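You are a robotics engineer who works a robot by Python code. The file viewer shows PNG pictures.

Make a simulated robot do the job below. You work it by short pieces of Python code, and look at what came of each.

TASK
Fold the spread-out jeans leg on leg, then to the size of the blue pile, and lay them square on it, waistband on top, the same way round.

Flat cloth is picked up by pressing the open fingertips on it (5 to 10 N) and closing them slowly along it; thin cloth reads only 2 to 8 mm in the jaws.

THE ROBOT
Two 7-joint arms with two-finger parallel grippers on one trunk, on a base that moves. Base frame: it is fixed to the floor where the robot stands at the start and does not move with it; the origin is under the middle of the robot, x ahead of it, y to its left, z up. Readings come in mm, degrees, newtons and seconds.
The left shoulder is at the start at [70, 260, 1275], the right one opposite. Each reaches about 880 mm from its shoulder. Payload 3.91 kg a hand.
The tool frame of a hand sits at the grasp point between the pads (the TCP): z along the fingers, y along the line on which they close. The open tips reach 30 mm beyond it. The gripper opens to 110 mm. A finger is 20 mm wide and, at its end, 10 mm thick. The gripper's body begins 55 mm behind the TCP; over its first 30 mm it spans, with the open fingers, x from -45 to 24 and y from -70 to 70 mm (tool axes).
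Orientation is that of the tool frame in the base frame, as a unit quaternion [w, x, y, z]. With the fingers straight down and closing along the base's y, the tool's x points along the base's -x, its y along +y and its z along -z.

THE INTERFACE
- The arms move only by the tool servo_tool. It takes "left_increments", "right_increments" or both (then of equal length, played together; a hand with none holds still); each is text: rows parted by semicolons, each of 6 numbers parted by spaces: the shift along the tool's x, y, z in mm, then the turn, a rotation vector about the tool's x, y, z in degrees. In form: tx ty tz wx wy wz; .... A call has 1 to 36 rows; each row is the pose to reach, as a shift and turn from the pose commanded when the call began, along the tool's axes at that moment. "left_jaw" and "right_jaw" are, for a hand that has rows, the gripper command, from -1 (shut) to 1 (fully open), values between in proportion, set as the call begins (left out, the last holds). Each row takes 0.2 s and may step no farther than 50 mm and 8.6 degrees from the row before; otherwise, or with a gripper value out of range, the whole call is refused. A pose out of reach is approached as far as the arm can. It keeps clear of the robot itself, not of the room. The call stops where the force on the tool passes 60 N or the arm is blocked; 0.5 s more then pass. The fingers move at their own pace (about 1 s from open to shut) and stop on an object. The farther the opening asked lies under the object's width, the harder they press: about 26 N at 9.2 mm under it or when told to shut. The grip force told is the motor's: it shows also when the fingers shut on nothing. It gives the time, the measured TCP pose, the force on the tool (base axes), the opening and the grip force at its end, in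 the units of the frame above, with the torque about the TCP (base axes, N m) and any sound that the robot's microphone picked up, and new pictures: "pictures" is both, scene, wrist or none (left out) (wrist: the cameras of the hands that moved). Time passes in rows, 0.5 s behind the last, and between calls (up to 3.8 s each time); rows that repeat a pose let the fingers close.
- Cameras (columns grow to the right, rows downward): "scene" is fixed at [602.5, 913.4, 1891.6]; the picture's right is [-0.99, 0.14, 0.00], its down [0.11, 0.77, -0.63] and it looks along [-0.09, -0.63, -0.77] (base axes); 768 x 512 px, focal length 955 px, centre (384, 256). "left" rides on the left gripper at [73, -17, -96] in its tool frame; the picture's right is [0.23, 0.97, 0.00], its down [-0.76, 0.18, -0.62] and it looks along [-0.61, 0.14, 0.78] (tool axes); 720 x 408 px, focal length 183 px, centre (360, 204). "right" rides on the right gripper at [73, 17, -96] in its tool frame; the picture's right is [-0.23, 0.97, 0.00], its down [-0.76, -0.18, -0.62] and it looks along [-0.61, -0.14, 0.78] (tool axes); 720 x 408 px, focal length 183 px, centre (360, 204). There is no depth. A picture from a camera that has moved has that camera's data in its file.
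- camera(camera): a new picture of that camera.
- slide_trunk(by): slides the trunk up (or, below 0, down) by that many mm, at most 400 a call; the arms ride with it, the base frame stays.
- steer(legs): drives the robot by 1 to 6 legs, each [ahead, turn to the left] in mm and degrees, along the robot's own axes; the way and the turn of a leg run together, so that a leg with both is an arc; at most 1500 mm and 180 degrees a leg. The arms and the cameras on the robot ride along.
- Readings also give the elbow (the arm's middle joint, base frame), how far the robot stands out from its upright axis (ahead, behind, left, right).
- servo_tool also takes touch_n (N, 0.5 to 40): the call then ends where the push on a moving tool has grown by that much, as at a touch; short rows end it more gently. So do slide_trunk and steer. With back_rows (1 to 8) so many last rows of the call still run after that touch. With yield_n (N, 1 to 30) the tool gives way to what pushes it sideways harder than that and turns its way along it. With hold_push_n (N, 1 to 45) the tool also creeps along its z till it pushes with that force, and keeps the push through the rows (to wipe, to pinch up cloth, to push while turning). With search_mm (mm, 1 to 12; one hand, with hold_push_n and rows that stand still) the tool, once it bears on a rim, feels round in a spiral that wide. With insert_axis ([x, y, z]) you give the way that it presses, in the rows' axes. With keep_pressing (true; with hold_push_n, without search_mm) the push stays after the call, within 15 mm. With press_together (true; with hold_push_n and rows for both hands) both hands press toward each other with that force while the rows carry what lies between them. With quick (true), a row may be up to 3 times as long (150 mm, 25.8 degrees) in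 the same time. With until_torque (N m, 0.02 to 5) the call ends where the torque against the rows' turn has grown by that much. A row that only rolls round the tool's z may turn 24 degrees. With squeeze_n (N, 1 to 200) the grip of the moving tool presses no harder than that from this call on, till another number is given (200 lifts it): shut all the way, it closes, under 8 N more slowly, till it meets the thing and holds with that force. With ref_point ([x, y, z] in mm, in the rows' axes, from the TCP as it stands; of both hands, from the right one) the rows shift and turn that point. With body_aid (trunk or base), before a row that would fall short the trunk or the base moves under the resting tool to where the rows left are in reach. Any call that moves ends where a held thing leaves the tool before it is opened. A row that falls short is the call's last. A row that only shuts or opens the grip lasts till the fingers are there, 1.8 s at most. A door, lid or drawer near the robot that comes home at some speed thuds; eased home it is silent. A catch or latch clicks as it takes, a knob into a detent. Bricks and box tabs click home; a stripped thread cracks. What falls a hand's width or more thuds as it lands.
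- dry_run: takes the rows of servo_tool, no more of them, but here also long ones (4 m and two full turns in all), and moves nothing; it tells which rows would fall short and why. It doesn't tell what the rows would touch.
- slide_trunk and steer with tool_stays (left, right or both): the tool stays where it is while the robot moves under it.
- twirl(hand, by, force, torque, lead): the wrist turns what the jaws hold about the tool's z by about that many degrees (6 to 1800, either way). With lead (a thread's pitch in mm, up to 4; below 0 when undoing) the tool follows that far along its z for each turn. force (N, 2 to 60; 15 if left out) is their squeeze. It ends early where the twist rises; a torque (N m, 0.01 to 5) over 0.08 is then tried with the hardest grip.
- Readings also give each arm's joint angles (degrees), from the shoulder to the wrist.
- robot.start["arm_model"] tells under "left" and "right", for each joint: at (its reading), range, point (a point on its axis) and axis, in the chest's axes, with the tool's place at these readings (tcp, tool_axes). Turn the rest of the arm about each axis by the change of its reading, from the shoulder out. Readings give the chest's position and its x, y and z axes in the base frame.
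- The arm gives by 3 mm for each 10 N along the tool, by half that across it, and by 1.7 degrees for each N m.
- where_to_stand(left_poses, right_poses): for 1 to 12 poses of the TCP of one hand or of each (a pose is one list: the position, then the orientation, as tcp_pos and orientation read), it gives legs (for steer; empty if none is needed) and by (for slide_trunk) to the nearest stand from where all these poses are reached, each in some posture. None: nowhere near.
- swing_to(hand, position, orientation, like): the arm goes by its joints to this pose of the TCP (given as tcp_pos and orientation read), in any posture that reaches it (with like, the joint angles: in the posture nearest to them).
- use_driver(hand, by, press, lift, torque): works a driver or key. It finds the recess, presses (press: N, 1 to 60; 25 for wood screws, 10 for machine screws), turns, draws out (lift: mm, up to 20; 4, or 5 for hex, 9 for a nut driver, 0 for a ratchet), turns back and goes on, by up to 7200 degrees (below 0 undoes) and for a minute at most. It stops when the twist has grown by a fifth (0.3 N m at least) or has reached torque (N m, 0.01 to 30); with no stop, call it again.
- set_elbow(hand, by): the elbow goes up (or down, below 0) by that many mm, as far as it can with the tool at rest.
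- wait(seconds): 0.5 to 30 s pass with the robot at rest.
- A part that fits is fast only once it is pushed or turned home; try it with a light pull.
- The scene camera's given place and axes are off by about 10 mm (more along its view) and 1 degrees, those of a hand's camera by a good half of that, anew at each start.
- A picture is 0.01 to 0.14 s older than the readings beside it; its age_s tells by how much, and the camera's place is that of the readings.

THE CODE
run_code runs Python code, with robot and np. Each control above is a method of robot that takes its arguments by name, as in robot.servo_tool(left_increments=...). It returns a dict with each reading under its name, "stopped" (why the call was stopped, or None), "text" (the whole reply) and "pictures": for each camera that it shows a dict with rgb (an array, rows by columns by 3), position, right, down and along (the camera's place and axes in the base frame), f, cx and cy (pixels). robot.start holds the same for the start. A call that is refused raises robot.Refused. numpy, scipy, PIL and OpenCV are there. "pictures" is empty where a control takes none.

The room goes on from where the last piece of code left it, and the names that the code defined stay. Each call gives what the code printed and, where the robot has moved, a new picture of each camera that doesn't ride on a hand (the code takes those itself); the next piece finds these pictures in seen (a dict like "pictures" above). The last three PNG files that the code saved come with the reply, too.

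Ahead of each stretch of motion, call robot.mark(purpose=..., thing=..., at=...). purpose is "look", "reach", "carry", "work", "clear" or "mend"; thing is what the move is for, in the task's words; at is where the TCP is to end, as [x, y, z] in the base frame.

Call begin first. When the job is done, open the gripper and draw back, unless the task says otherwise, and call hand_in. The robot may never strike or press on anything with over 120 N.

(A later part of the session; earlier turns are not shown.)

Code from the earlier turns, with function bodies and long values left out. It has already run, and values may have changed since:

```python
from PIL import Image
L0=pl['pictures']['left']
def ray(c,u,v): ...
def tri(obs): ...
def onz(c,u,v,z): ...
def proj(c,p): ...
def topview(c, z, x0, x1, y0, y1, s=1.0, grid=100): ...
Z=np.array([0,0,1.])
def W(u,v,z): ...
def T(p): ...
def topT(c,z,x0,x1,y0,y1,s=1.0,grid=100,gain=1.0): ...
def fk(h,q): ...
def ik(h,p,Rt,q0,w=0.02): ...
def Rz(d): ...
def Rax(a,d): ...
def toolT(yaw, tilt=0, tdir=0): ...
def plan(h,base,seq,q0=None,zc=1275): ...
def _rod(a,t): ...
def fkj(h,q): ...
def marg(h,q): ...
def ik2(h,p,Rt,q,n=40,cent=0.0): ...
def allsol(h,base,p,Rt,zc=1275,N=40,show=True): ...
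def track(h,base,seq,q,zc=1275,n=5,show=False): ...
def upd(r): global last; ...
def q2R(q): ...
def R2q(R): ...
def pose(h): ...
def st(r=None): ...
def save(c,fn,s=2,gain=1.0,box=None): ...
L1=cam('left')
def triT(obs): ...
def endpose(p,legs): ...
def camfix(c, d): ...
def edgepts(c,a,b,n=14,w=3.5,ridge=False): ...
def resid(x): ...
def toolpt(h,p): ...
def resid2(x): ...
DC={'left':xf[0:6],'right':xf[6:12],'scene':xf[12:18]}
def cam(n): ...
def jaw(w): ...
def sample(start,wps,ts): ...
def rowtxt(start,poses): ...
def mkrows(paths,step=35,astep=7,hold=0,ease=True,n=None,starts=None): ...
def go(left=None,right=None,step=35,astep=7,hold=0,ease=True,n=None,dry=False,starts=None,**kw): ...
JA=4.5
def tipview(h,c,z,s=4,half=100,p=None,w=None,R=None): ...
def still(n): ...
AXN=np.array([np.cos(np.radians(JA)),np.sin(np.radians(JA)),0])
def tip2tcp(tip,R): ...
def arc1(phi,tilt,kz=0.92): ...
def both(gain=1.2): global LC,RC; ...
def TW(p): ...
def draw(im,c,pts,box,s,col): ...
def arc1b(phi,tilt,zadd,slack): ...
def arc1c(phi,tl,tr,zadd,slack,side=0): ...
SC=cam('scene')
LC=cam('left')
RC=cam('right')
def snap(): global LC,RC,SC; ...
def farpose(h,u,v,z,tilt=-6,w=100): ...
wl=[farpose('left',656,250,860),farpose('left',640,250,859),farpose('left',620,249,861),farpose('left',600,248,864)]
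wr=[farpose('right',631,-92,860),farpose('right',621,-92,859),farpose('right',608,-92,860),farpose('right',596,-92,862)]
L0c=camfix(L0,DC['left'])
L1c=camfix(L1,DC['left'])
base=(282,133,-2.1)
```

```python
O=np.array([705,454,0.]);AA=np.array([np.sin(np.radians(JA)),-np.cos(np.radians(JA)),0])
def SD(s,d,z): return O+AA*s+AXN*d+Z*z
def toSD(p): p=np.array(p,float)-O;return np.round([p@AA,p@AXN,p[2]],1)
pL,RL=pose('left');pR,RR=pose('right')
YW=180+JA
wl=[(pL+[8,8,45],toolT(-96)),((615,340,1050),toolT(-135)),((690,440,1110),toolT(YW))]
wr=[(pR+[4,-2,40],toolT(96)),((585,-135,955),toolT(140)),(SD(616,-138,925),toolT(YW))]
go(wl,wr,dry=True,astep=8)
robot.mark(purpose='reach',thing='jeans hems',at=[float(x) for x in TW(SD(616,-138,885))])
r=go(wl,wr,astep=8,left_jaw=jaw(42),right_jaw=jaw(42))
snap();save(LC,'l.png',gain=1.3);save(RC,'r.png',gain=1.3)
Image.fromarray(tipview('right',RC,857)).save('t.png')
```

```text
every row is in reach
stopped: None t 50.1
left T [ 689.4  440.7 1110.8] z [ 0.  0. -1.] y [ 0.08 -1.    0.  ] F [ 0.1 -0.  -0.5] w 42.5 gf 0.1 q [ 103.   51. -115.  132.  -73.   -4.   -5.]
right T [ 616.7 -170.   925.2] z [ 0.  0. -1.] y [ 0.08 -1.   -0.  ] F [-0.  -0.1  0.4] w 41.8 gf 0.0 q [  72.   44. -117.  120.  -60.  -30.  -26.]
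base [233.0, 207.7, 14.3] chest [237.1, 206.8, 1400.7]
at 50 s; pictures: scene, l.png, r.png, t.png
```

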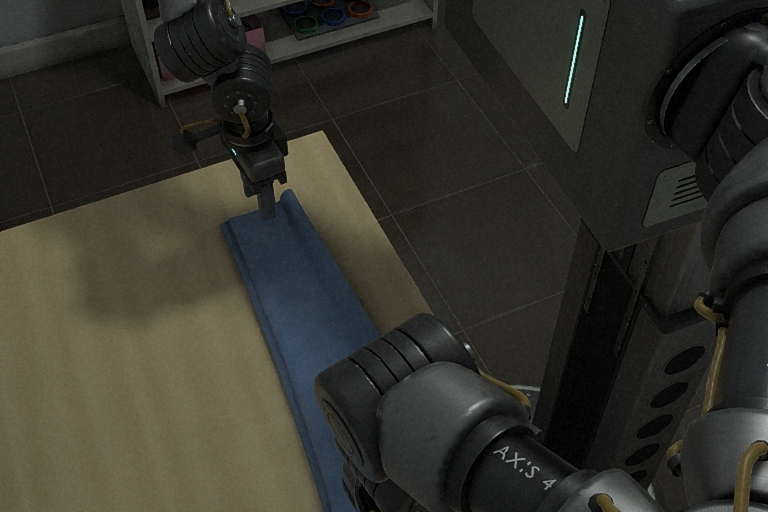

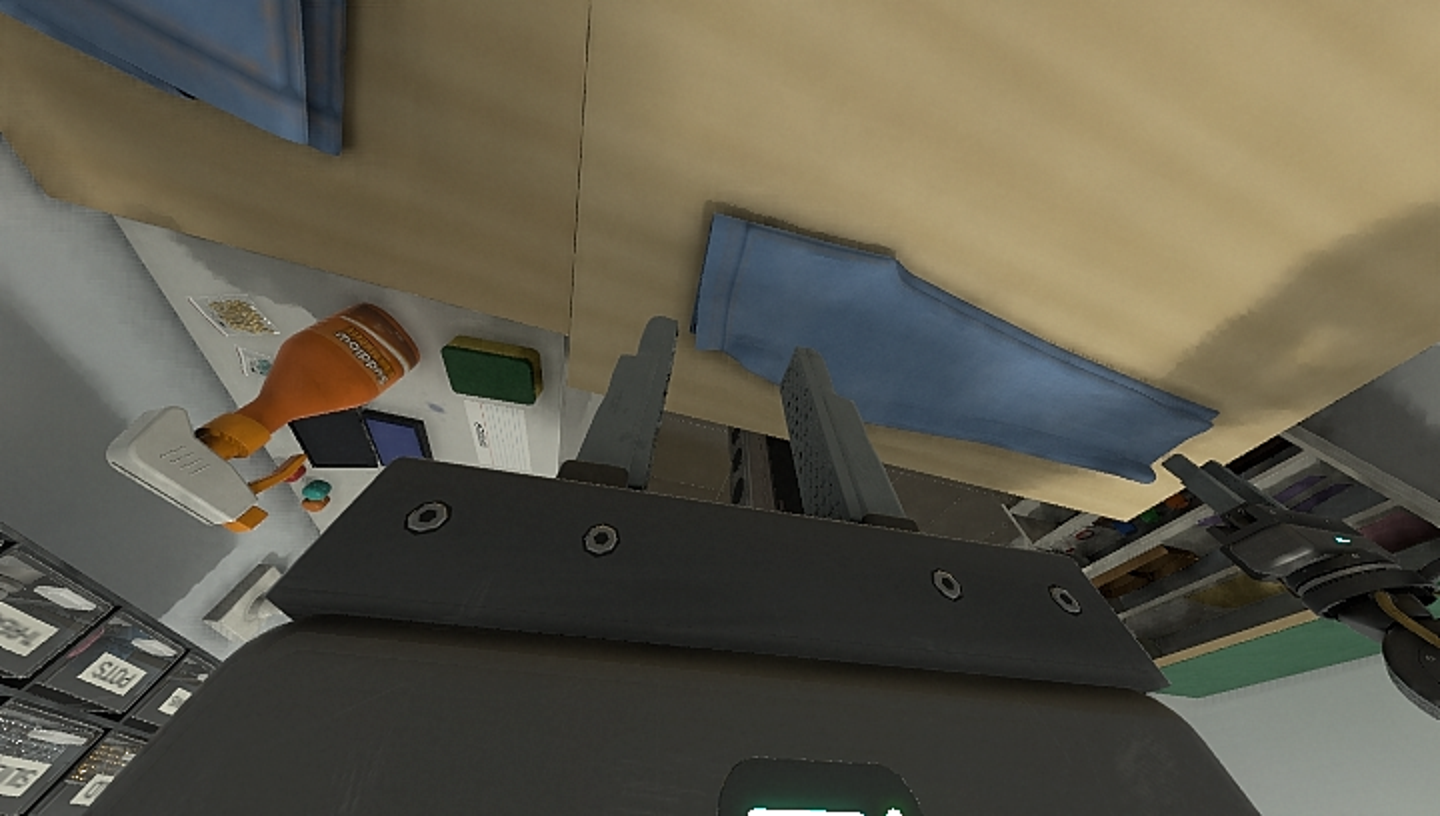

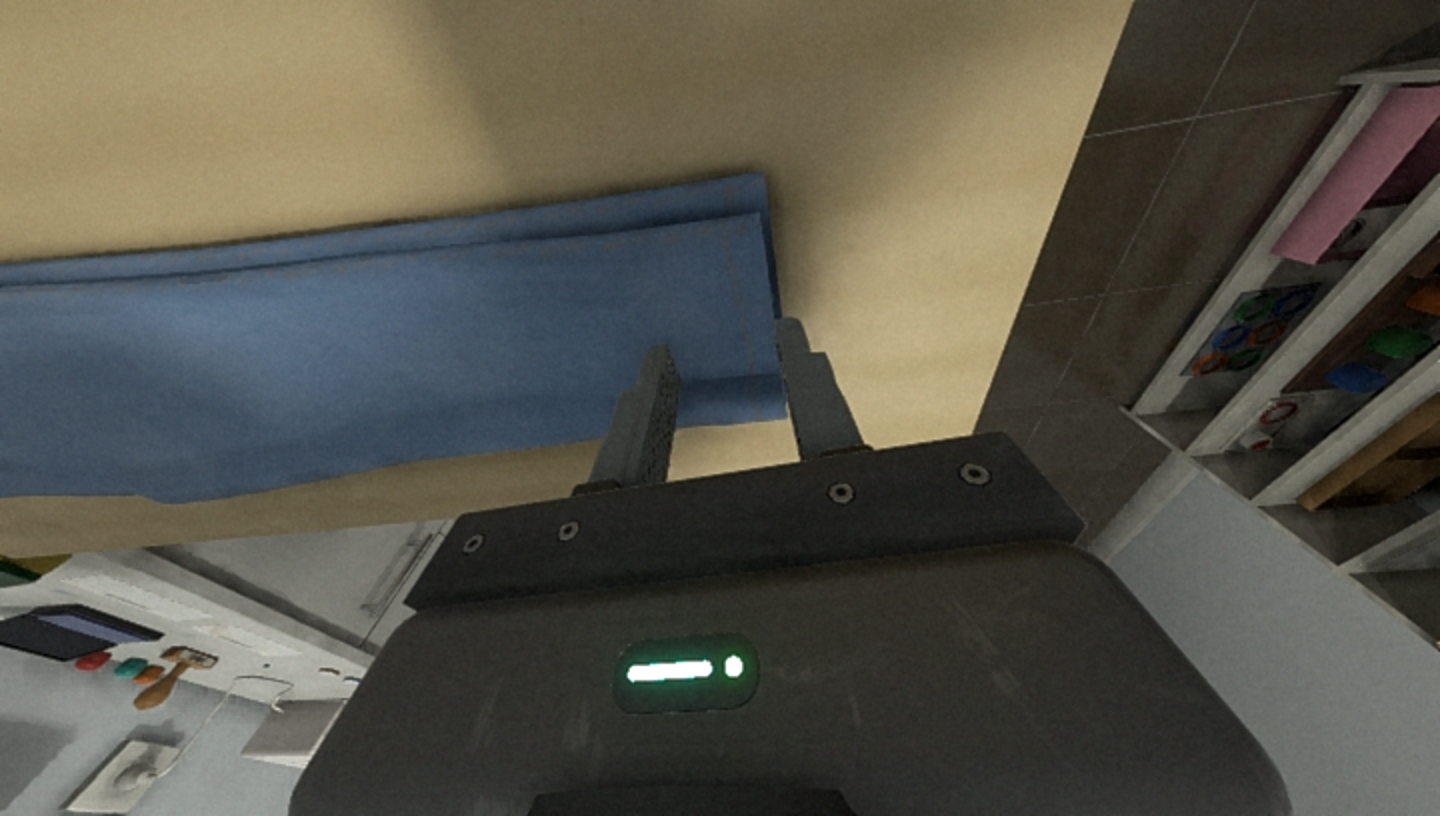

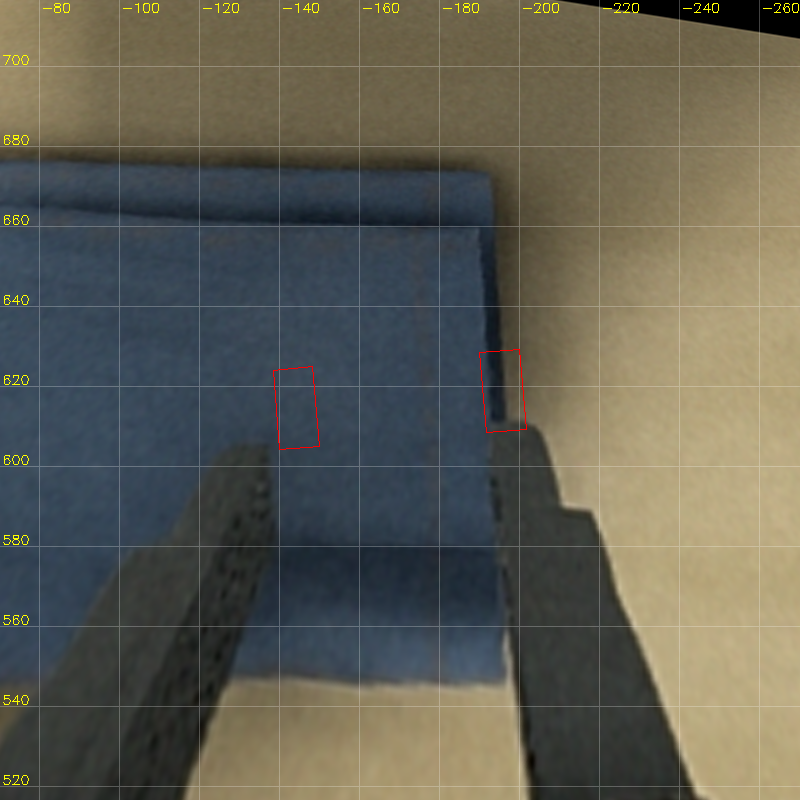

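```python
r=go(right=[(SD(612,-139,888),toolT(YW))],step=12)
r=upd(robot.servo_tool(right_increments=still(5),hold_push_n=7));st(r)
pR,RR=pose('right')
r=go(right=[(pR-AA*14,RR)],n=9,hold=4,ease=False,hold_push_n=7,right_jaw=-1,squeeze_n=7)
RC=cam('right');save(RC,'r.png',gain=1.5,s=5,box=(220,70,500,250))
```

```text
stopped: None t 51.4
left T [ 689.2  440.7 1110.5] z [ 0.  0. -1.] y [ 0.08 -1.    0.  ] F [ 0.2  0.  -0.4] w 42.5 gf 0.1 q [ 103.   51. -115.  132.  -73.   -4.   -5.]
right T [ 614.5 -167.5  888.2] z [-0. -0. -1.] y [ 0.08 -1.    0.  ] F [-0.5  0.5  0.9] w 41.8 gf 0.0 q [  67.   42. -117.  114.  -56.  -32.  -31.]
base [233.0, 207.7, 14.3] chest [237.0, 207.0, 1400.8]
stopped: None t 52.7
left T [ 688.6  440.6 1110.6] z [ 0.  0. -1.] y [ 0.08 -1.    0.  ] F [ 0.1 -0.  -0.4] w 42.5 gf 0.0 q [ 103.   51. -115.  132.  -73.   -4.   -5.]
right T [ 614.2 -167.3  885.9] z [-0. -0. -1.] y [ 0.08 -1.    0.  ] F [-0.2 -0.1  6.2] w 41.8 gf 0.0 q [  66.   42. -117.  114.  -56.  -32.  -31.]
base [233.0, 207.7, 14.3] chest [236.4, 206.8, 1400.8]
stopped: None t 55.5
left T [ 688.5  440.7 1110.7] z [ 0.  0. -1.] y [ 0.08 -1.    0.  ] F [ 0.1  0.1 -0.4] w 42.5 gf 0.0 q [ 103.   51. -115.  132.  -73.   -4.   -5.]
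right T [ 612.6 -152.5  885.6] z [ 0. -0. -1.] y [ 0.07 -1.    0.  ] F [-0.3  0.5  6.5] w 10.0 gf 5.1 q [  66.   40. -116.  114.  -57.  -33.  -28.]
base [233.0, 207.7, 14.3] chest [236.4, 206.9, 1400.8]
at 56 s; pictures: scene, r.png
```

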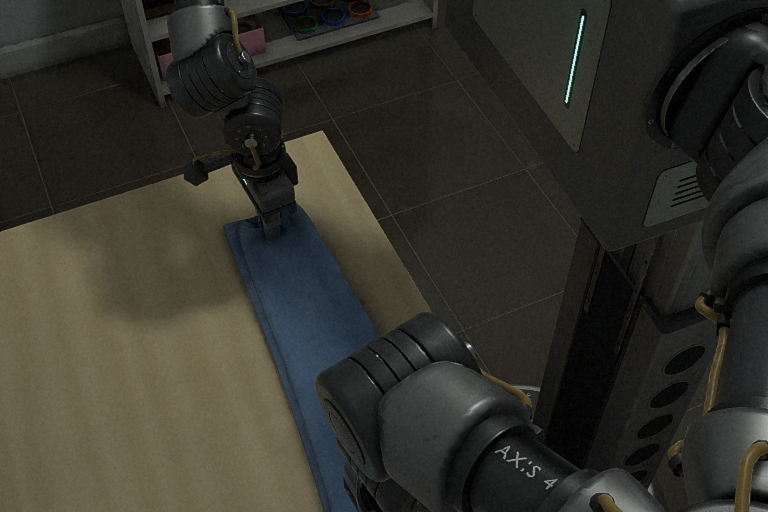

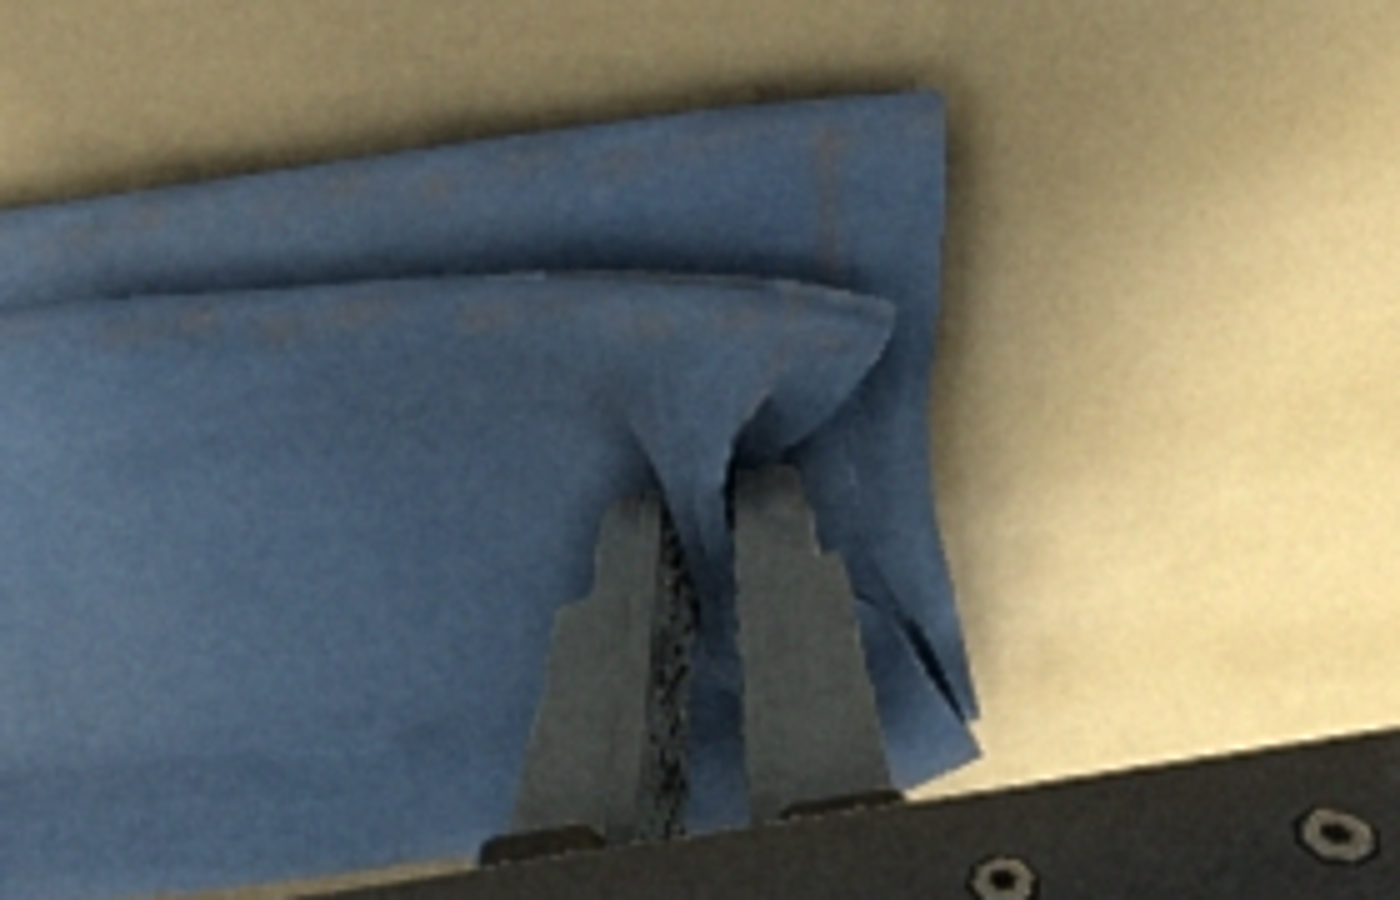

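```python
def edgepose(s_in,d,w,sgn,dh,zt=849.3,yaw=None,tmax=30):
    # inner pad corner at s_in; outer finger (towards sgn*s) touches the table; inner tip dh above the table
    t=min(tmax,np.degrees(np.arcsin(min(1,dh/(w+7)))))
    R=toolT(YW if yaw is None else yaw,t,JA+90*sgn)
    yo=R[:,1]*np.sign(R[:,1]@AA*sgn)
    pin=SD(s_in,d,zt+(w+7)*np.sin(np.radians(t)))
    return (pin+yo*w/2-30*R[:,2],R)
pR,RR=pose('right');print(toSD(pR))
robot.mark(purpose='mend',thing='jeans hems',at=[float(x) for x in TW(SD(620,-139,885))])
r=go(right=[(SD(620,-139,889),toolT(YW))],n=2,ease=False,right_jaw=jaw(52),squeeze_n=200)
p,R=edgepose(600,-139,52,1,7.5);print(toSD(p))
r=go(right=[(p+[0,0,5],R),(p,R)],n=4,hold=3,hold_push_n=5)
RC=cam('right');save(RC,'r.png',gain=1.5,s=5,box=(220,70,500,250))
Image.fromarray(tipview('right',RC,853)).save('t.png')
```

```text
[ 597.3 -139.7  885.6]
stopped: None t 56.6
left T [ 689.1  440.9 1110.6] z [ 0.  0. -1.] y [ 0.08 -1.    0.  ] F [ 0.2  0.3 -0.7] w 42.5 gf 0.1 q [ 103.   51. -115.  132.  -73.   -4.   -5.]
right T [ 615.2 -175.7  887.3] z [ 0. -0. -1.] y [ 0.08 -1.    0.  ] F [-0.2 -0.2  0.7] w 52.0 gf 0.1 q [  66.   44. -116.  114.  -56.  -32.  -33.]
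base [233.0, 207.7, 14.3] chest [236.9, 207.3, 1400.7]
[ 629.6 -139.   883.3]
stopped: None t 58.3
left T [ 688.7  440.8 1110.6] z [ 0.  0. -1.] y [ 0.08 -1.    0.  ] F [ 0.   0.1 -0.4] w 42.5 gf 0.0 q [ 103.   51. -115.  132.  -73.   -4.   -5.]
right T [ 616.1 -184.7  884.5] z [-0.01  0.13 -0.99] y [ 0.07 -0.99 -0.13] F [-0.4  0.7  3.1] w 51.8 gf 0.0 q [  64.   50. -114.  112.  -47.  -25.  -44.]
base [232.9, 207.7, 14.3] chest [236.3, 207.2, 1400.6]
at 58 s; pictures: scene, r.png, t.png
```

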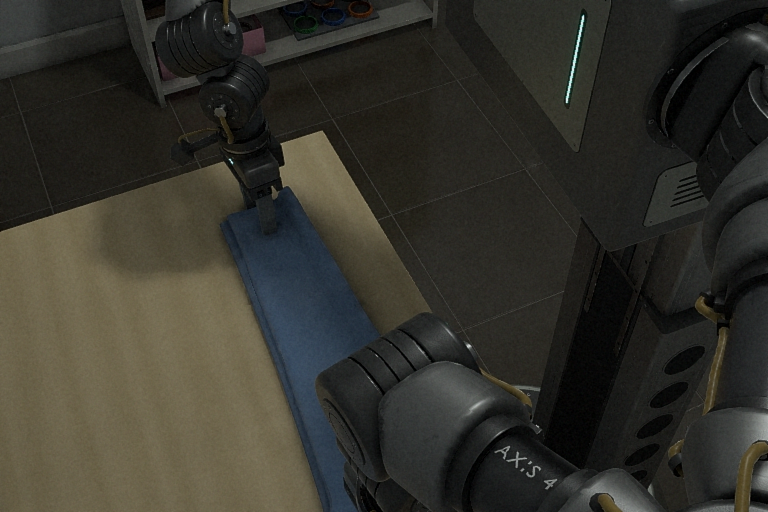

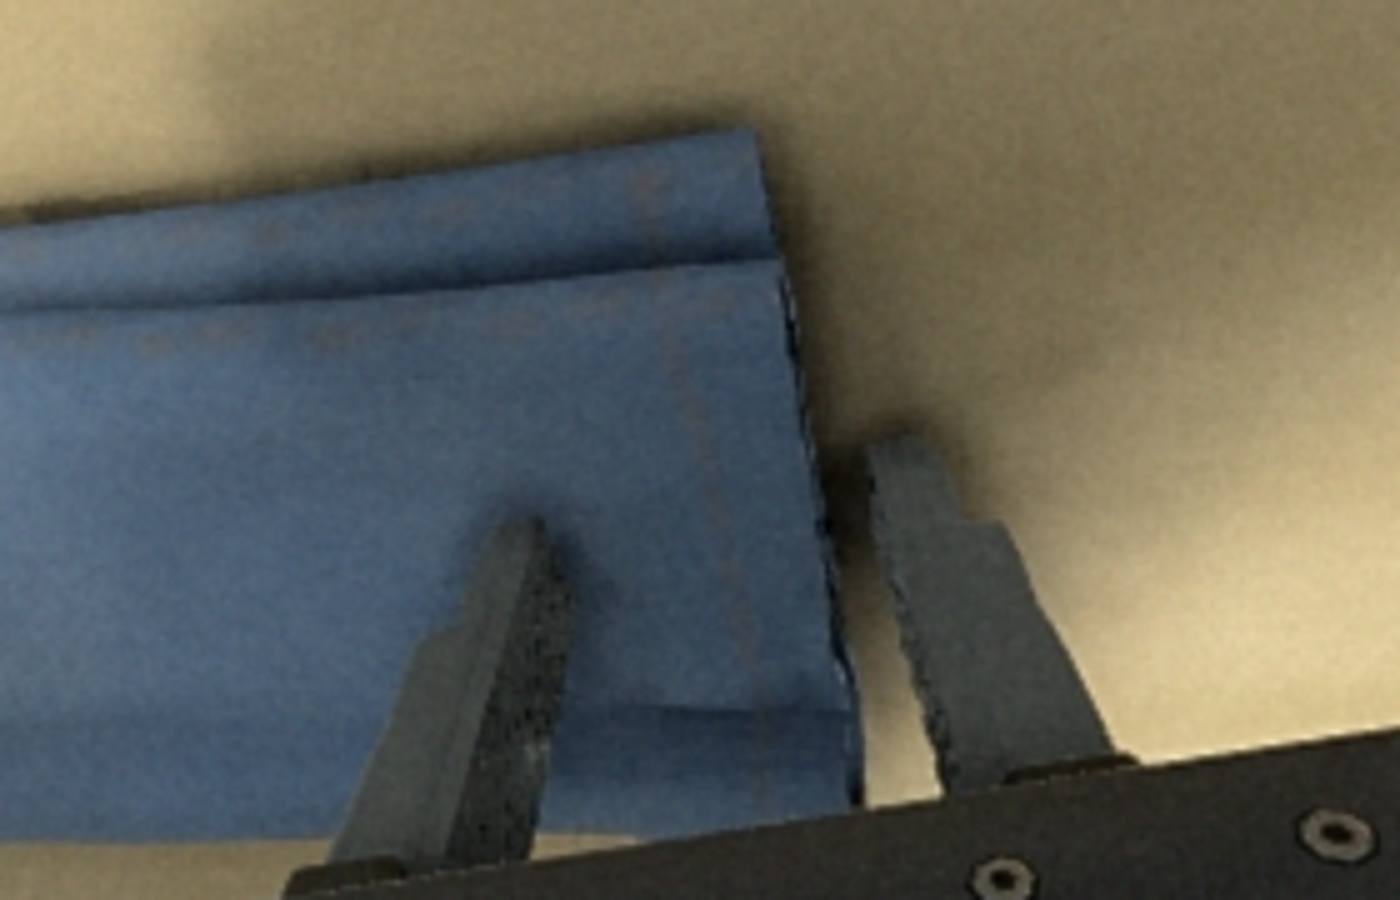

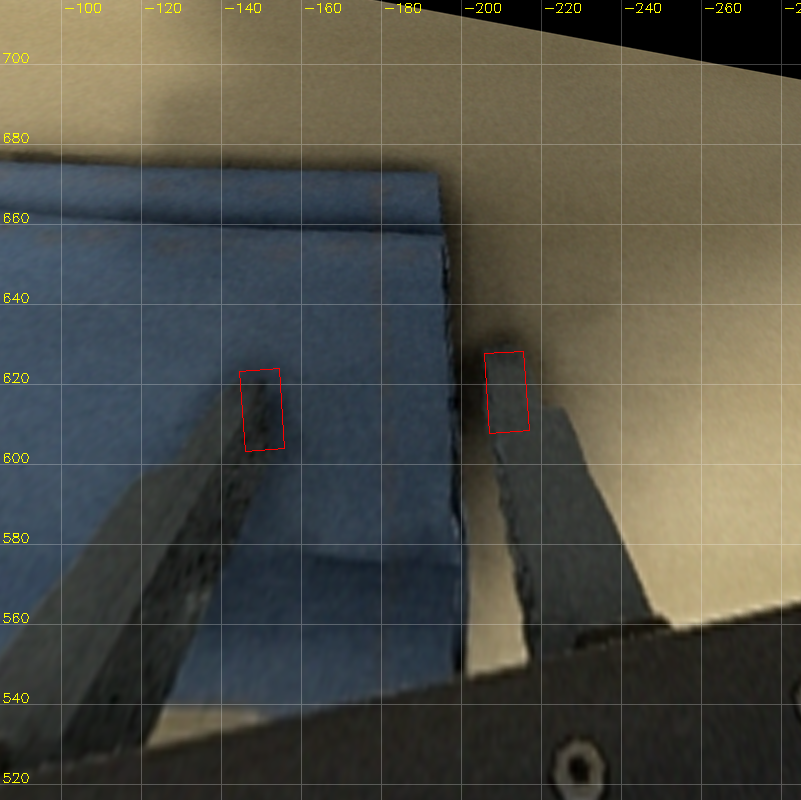

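```python
def edgeclose(h,s_in,d,w0,w1,sgn,dh,push=4,hold=3,rate=15,tmax=24,yaw=None):
    p0,R0_=pose(h);m0=edgepose(s_in,d,w0,sgn,dh,tmax=tmax,yaw=yaw)
    off=p0-m0[0];ps=[];k=0
    while True:
        k+=1;w=max(w1,w0-rate*(0.2*k+0.1));p,R=edgepose(s_in,d,w,sgn,dh,tmax=tmax,yaw=yaw);ps.append((p+off,R))
        if w<=w1:break
    rows=rowtxt((p0,R0_),ps+[ps[-1]]*hold)
    r=upd(robot.servo_tool(**{h+'_increments':rows,h+'_jaw':-1},hold_push_n=push,squeeze_n=7));st(r);return r
robot.mark(purpose='reach',thing='jeans hems',at=[float(x) for x in TW(SD(615,-139,883))])
r=edgeclose('right',600,-139,52,14,1,7.2)
RC=cam('right');save(RC,'r.png',gain=1.5,s=5,box=(220,70,500,250))
SC=cam('scene');save(SC,'s.png',s=7,gain=2.2,box=(200,160,340,290))
```

```text
stopped: None t 61.9
left T [ 688.9  440.2 1110.9] z [ 0.  0. -1.] y [ 0.08 -1.    0.  ] F [ 0.3  0.2 -0.4] w 42.5 gf 0.1 q [ 103.   51. -115.  132.  -73.   -4.   -5.]
right T [ 615.  -172.7  884.7] z [-0.03  0.34 -0.94] y [ 0.08 -0.94 -0.34] F [ 0.6 -1.3  3.4] w 13.4 gf 5.8 q [  61.   55. -112.  109.  -37.  -13.  -55.]
base [233.0, 207.7, 14.3] chest [236.7, 206.4, 1400.8]
at 62 s; pictures: scene, r.png, s.png
```

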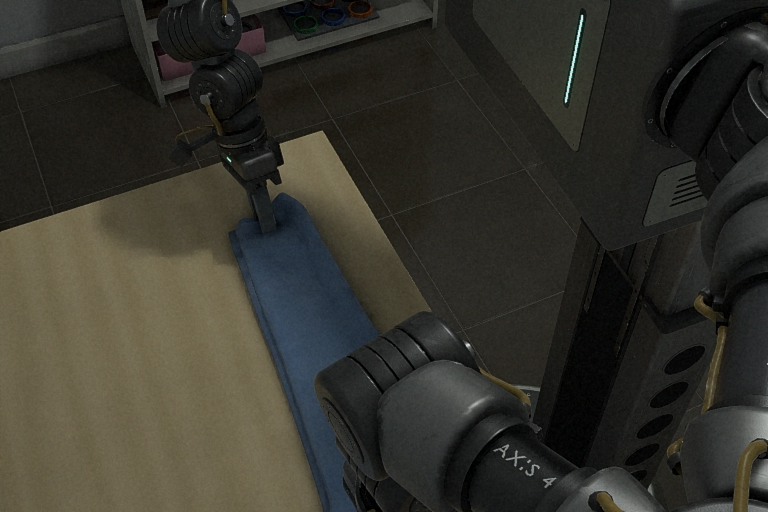

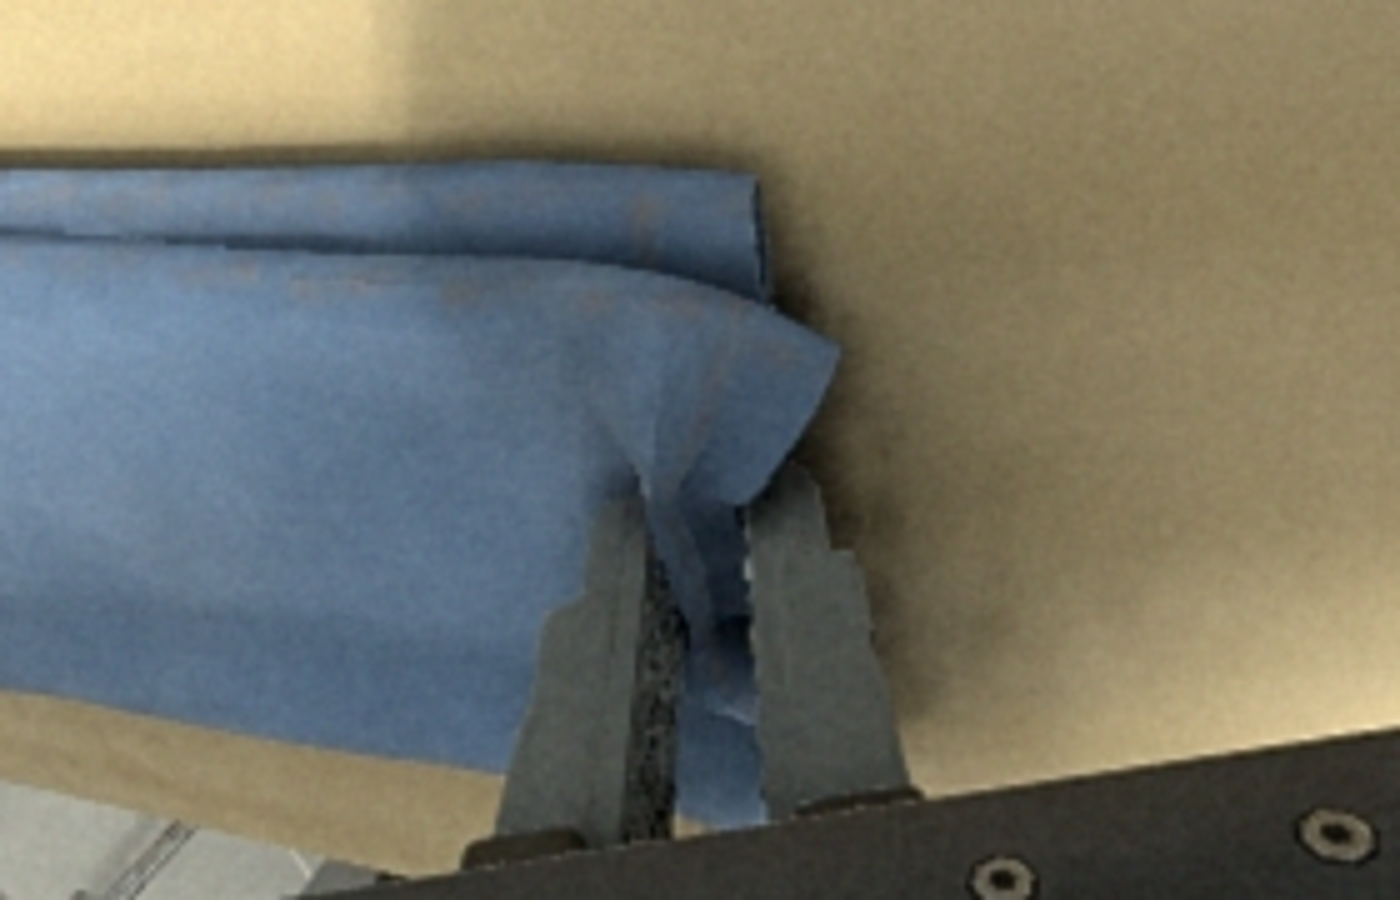

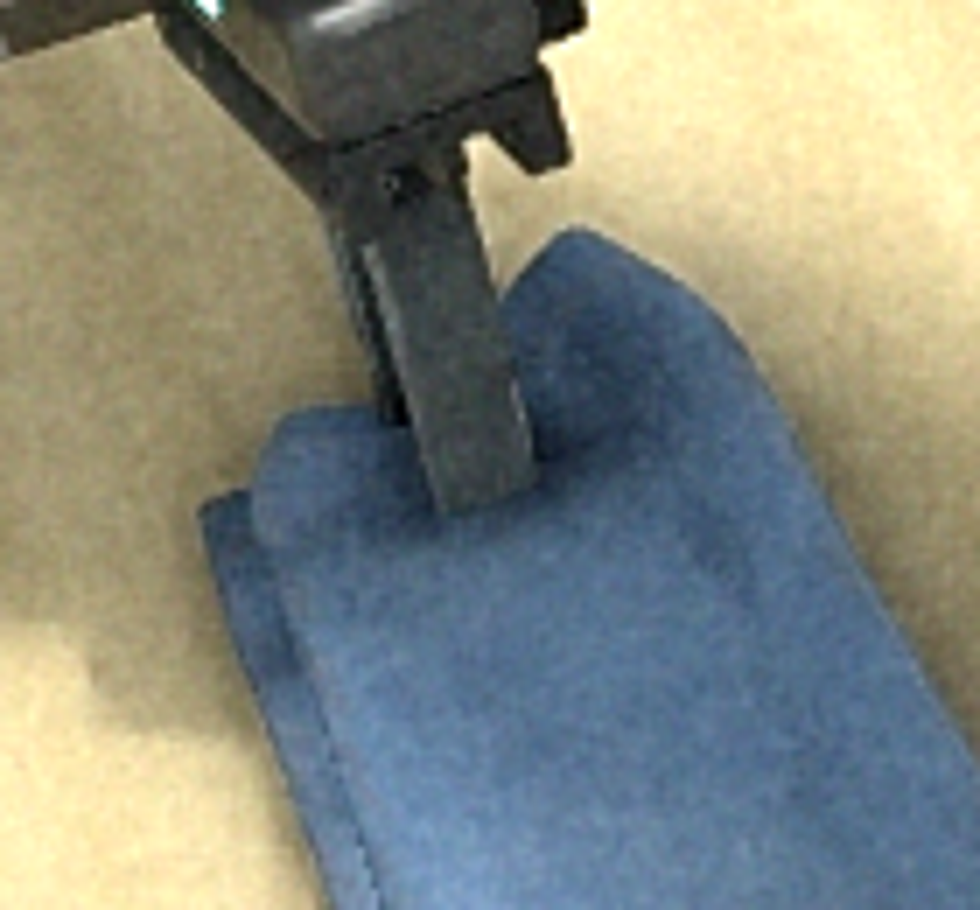

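```python
r=upd(robot.servo_tool(right_increments=still(2),right_jaw=-1,squeeze_n=25));st(r)
def arc2(phi,tilt,d,kz=0.9,sc=461,rad=143,z0=857,sgn=1,yaw=None):
    R=toolT(YW if yaw is None else yaw,tilt,JA+90*sgn);a=np.radians(phi)
    return (tip2tcp(SD(sc+sgn*rad*np.cos(a),d,z0+rad*np.sin(a)*kz),R),R)
robot.mark(purpose='work',thing='jeans hems',at=[float(x) for x in TW(SD(320,-130,900))])
r=go(right=[arc2(12,19,-139),arc2(26,17,-138)],step=14)
snap();save(RC,'r.png',gain=1.5,s=4,box=(160,60,520,270));save(SC,'s.png',s=5,gain=2.2,box=(190,130,390,330));save(LC,'l.png',s=7,gain=1.5,box=(480,160,680,290))
```

```text
stopped: None t 62.6
left T [ 688.9  440.5 1110.6] z [ 0.  0. -1.] y [ 0.08 -1.    0.  ] F [ 0.3  0.3 -0.5] w 42.5 gf 0.1 q [ 103.   51. -115.  132.  -73.   -4.   -5.]
right T [ 615.4 -172.3  886.1] z [-0.03  0.35 -0.94] y [ 0.08 -0.93 -0.35] F [-0.2  0.2  5.9] w 10.6 gf 23.7 q [  61.   55. -112.  109.  -37.  -12.  -56.]
base [233.0, 207.7, 14.3] chest [236.6, 206.9, 1400.8]
stopped: None t 64.3
left T [ 689.3  440.3 1110.7] z [ 0.  0. -1.] y [ 0.08 -1.    0.  ] F [ 0.2  0.1 -0.5] w 42.5 gf 0.0 q [ 103.   51. -115.  132.  -73.   -4.   -5.]
right T [ 614.2 -153.6  939.9] z [-0.03  0.28 -0.96] y [ 0.07 -0.96 -0.28] F [-0.1 -0.1 -0.4] w 9.8 gf 23.2 q [  68.   54. -110.  120.  -48.  -19.  -42.]
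base [233.0, 207.7, 14.3] chest [237.1, 206.7, 1400.7]
at 64 s; pictures: scene, r.png, s.png, l.png
```

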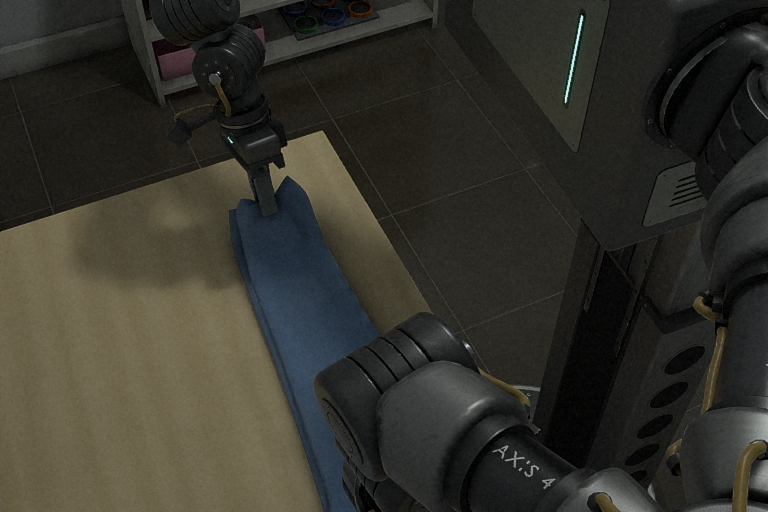

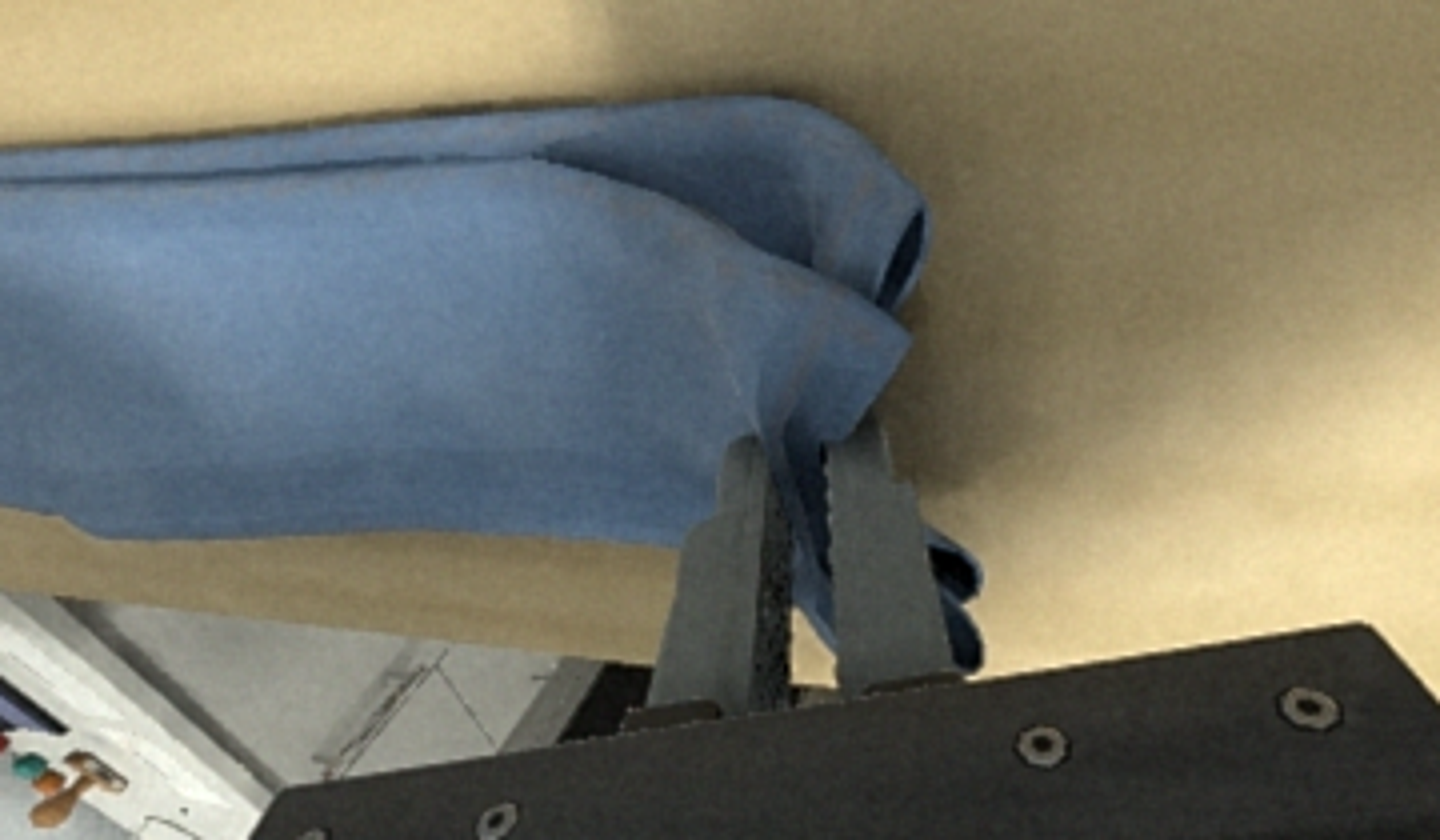

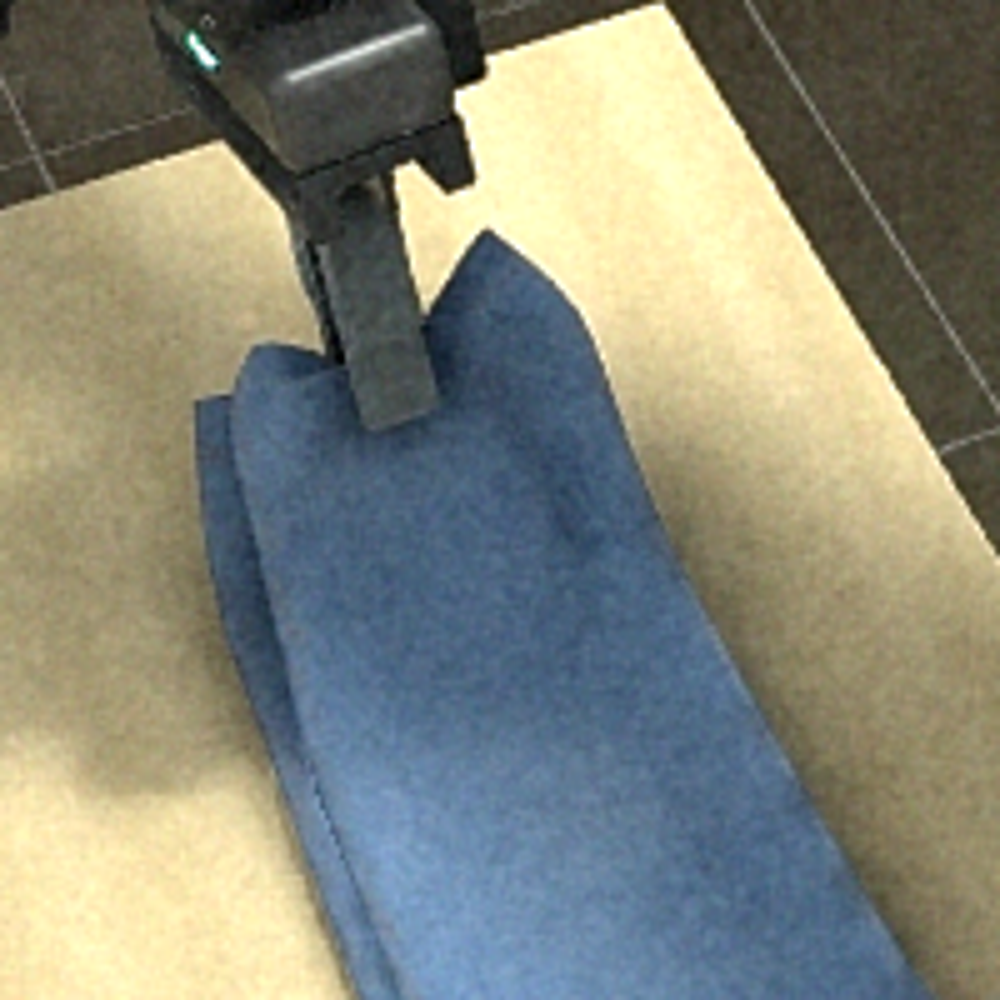

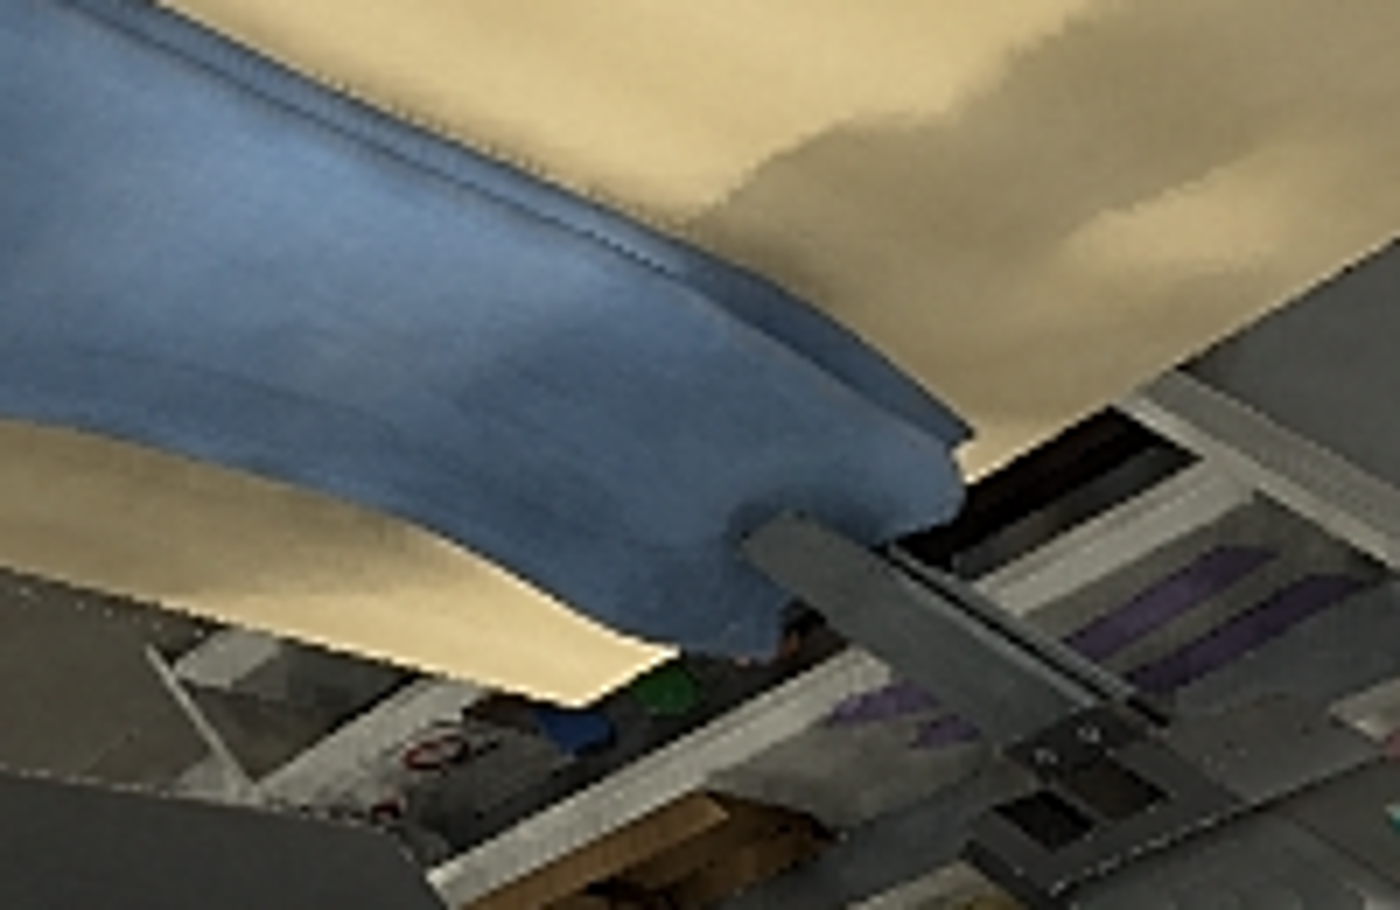

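```python
for TL in (25,20,15,10):
    wp=[arc2(50,12,-137),arc2(75,6,-136),arc2(100,0,-134),arc2(125,-TL*.4,-132),arc2(150,-TL*.75,-130),arc2(172,-TL,-129)]
    r=robot.dry_run(**mkrows({'right':wp},step=24));print(TL,r['text'])
    if 'every row' in r['text']:break
r=go(right=wp,step=24)
snap();save(RC,'r.png',gain=1.5,s=3,box=(120,30,600,270));save(SC,'s.png',s=4,gain=2.2,box=(190,280,490,512));save(LC,'l.png',s=5,gain=1.5,box=(330,90,640,270))
```

```text
25 right hand would fall short: row 19, 20, 21 (row 19: joint 2, 5 at its end (1 is at the shoulder); short by 11.0 mm and 2.0 degrees; the last pose is in reach with the trunk moved by -650.0 mm; with body_aid the robot looks for a place from which the rows are in reach)
20 right hand would fall short: row 21 (row 21: the arm would meet the robot's body; short by 8.0 mm and 1.0 degrees; the last pose is in reach with the trunk moved by -50.0 mm; with body_aid the robot looks for a place from which the rows are in reach)
15 every row is in reach
stopped: None t 69.0
left T [ 689.2  440.7 1110.6] z [ 0.  0. -1.] y [ 0.08 -1.    0.  ] F [-0.1  0.1 -0.5] w 42.5 gf 0.1 q [ 103.   51. -115.  132.  -73.   -4.   -5.]
right T [600.5 133.7 904.5] z [ 0.02 -0.25 -0.97] y [ 0.07 -0.96  0.25] F [0.2 0.3 0.7] w 6.5 gf 13.9 q [  73.  -21. -126.   89.  -74.  -12.   18.]
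base [233.0, 207.7, 14.3] chest [236.9, 207.0, 1401.1]
at 69 s; pictures: scene, r.png, s.png, l.png
```

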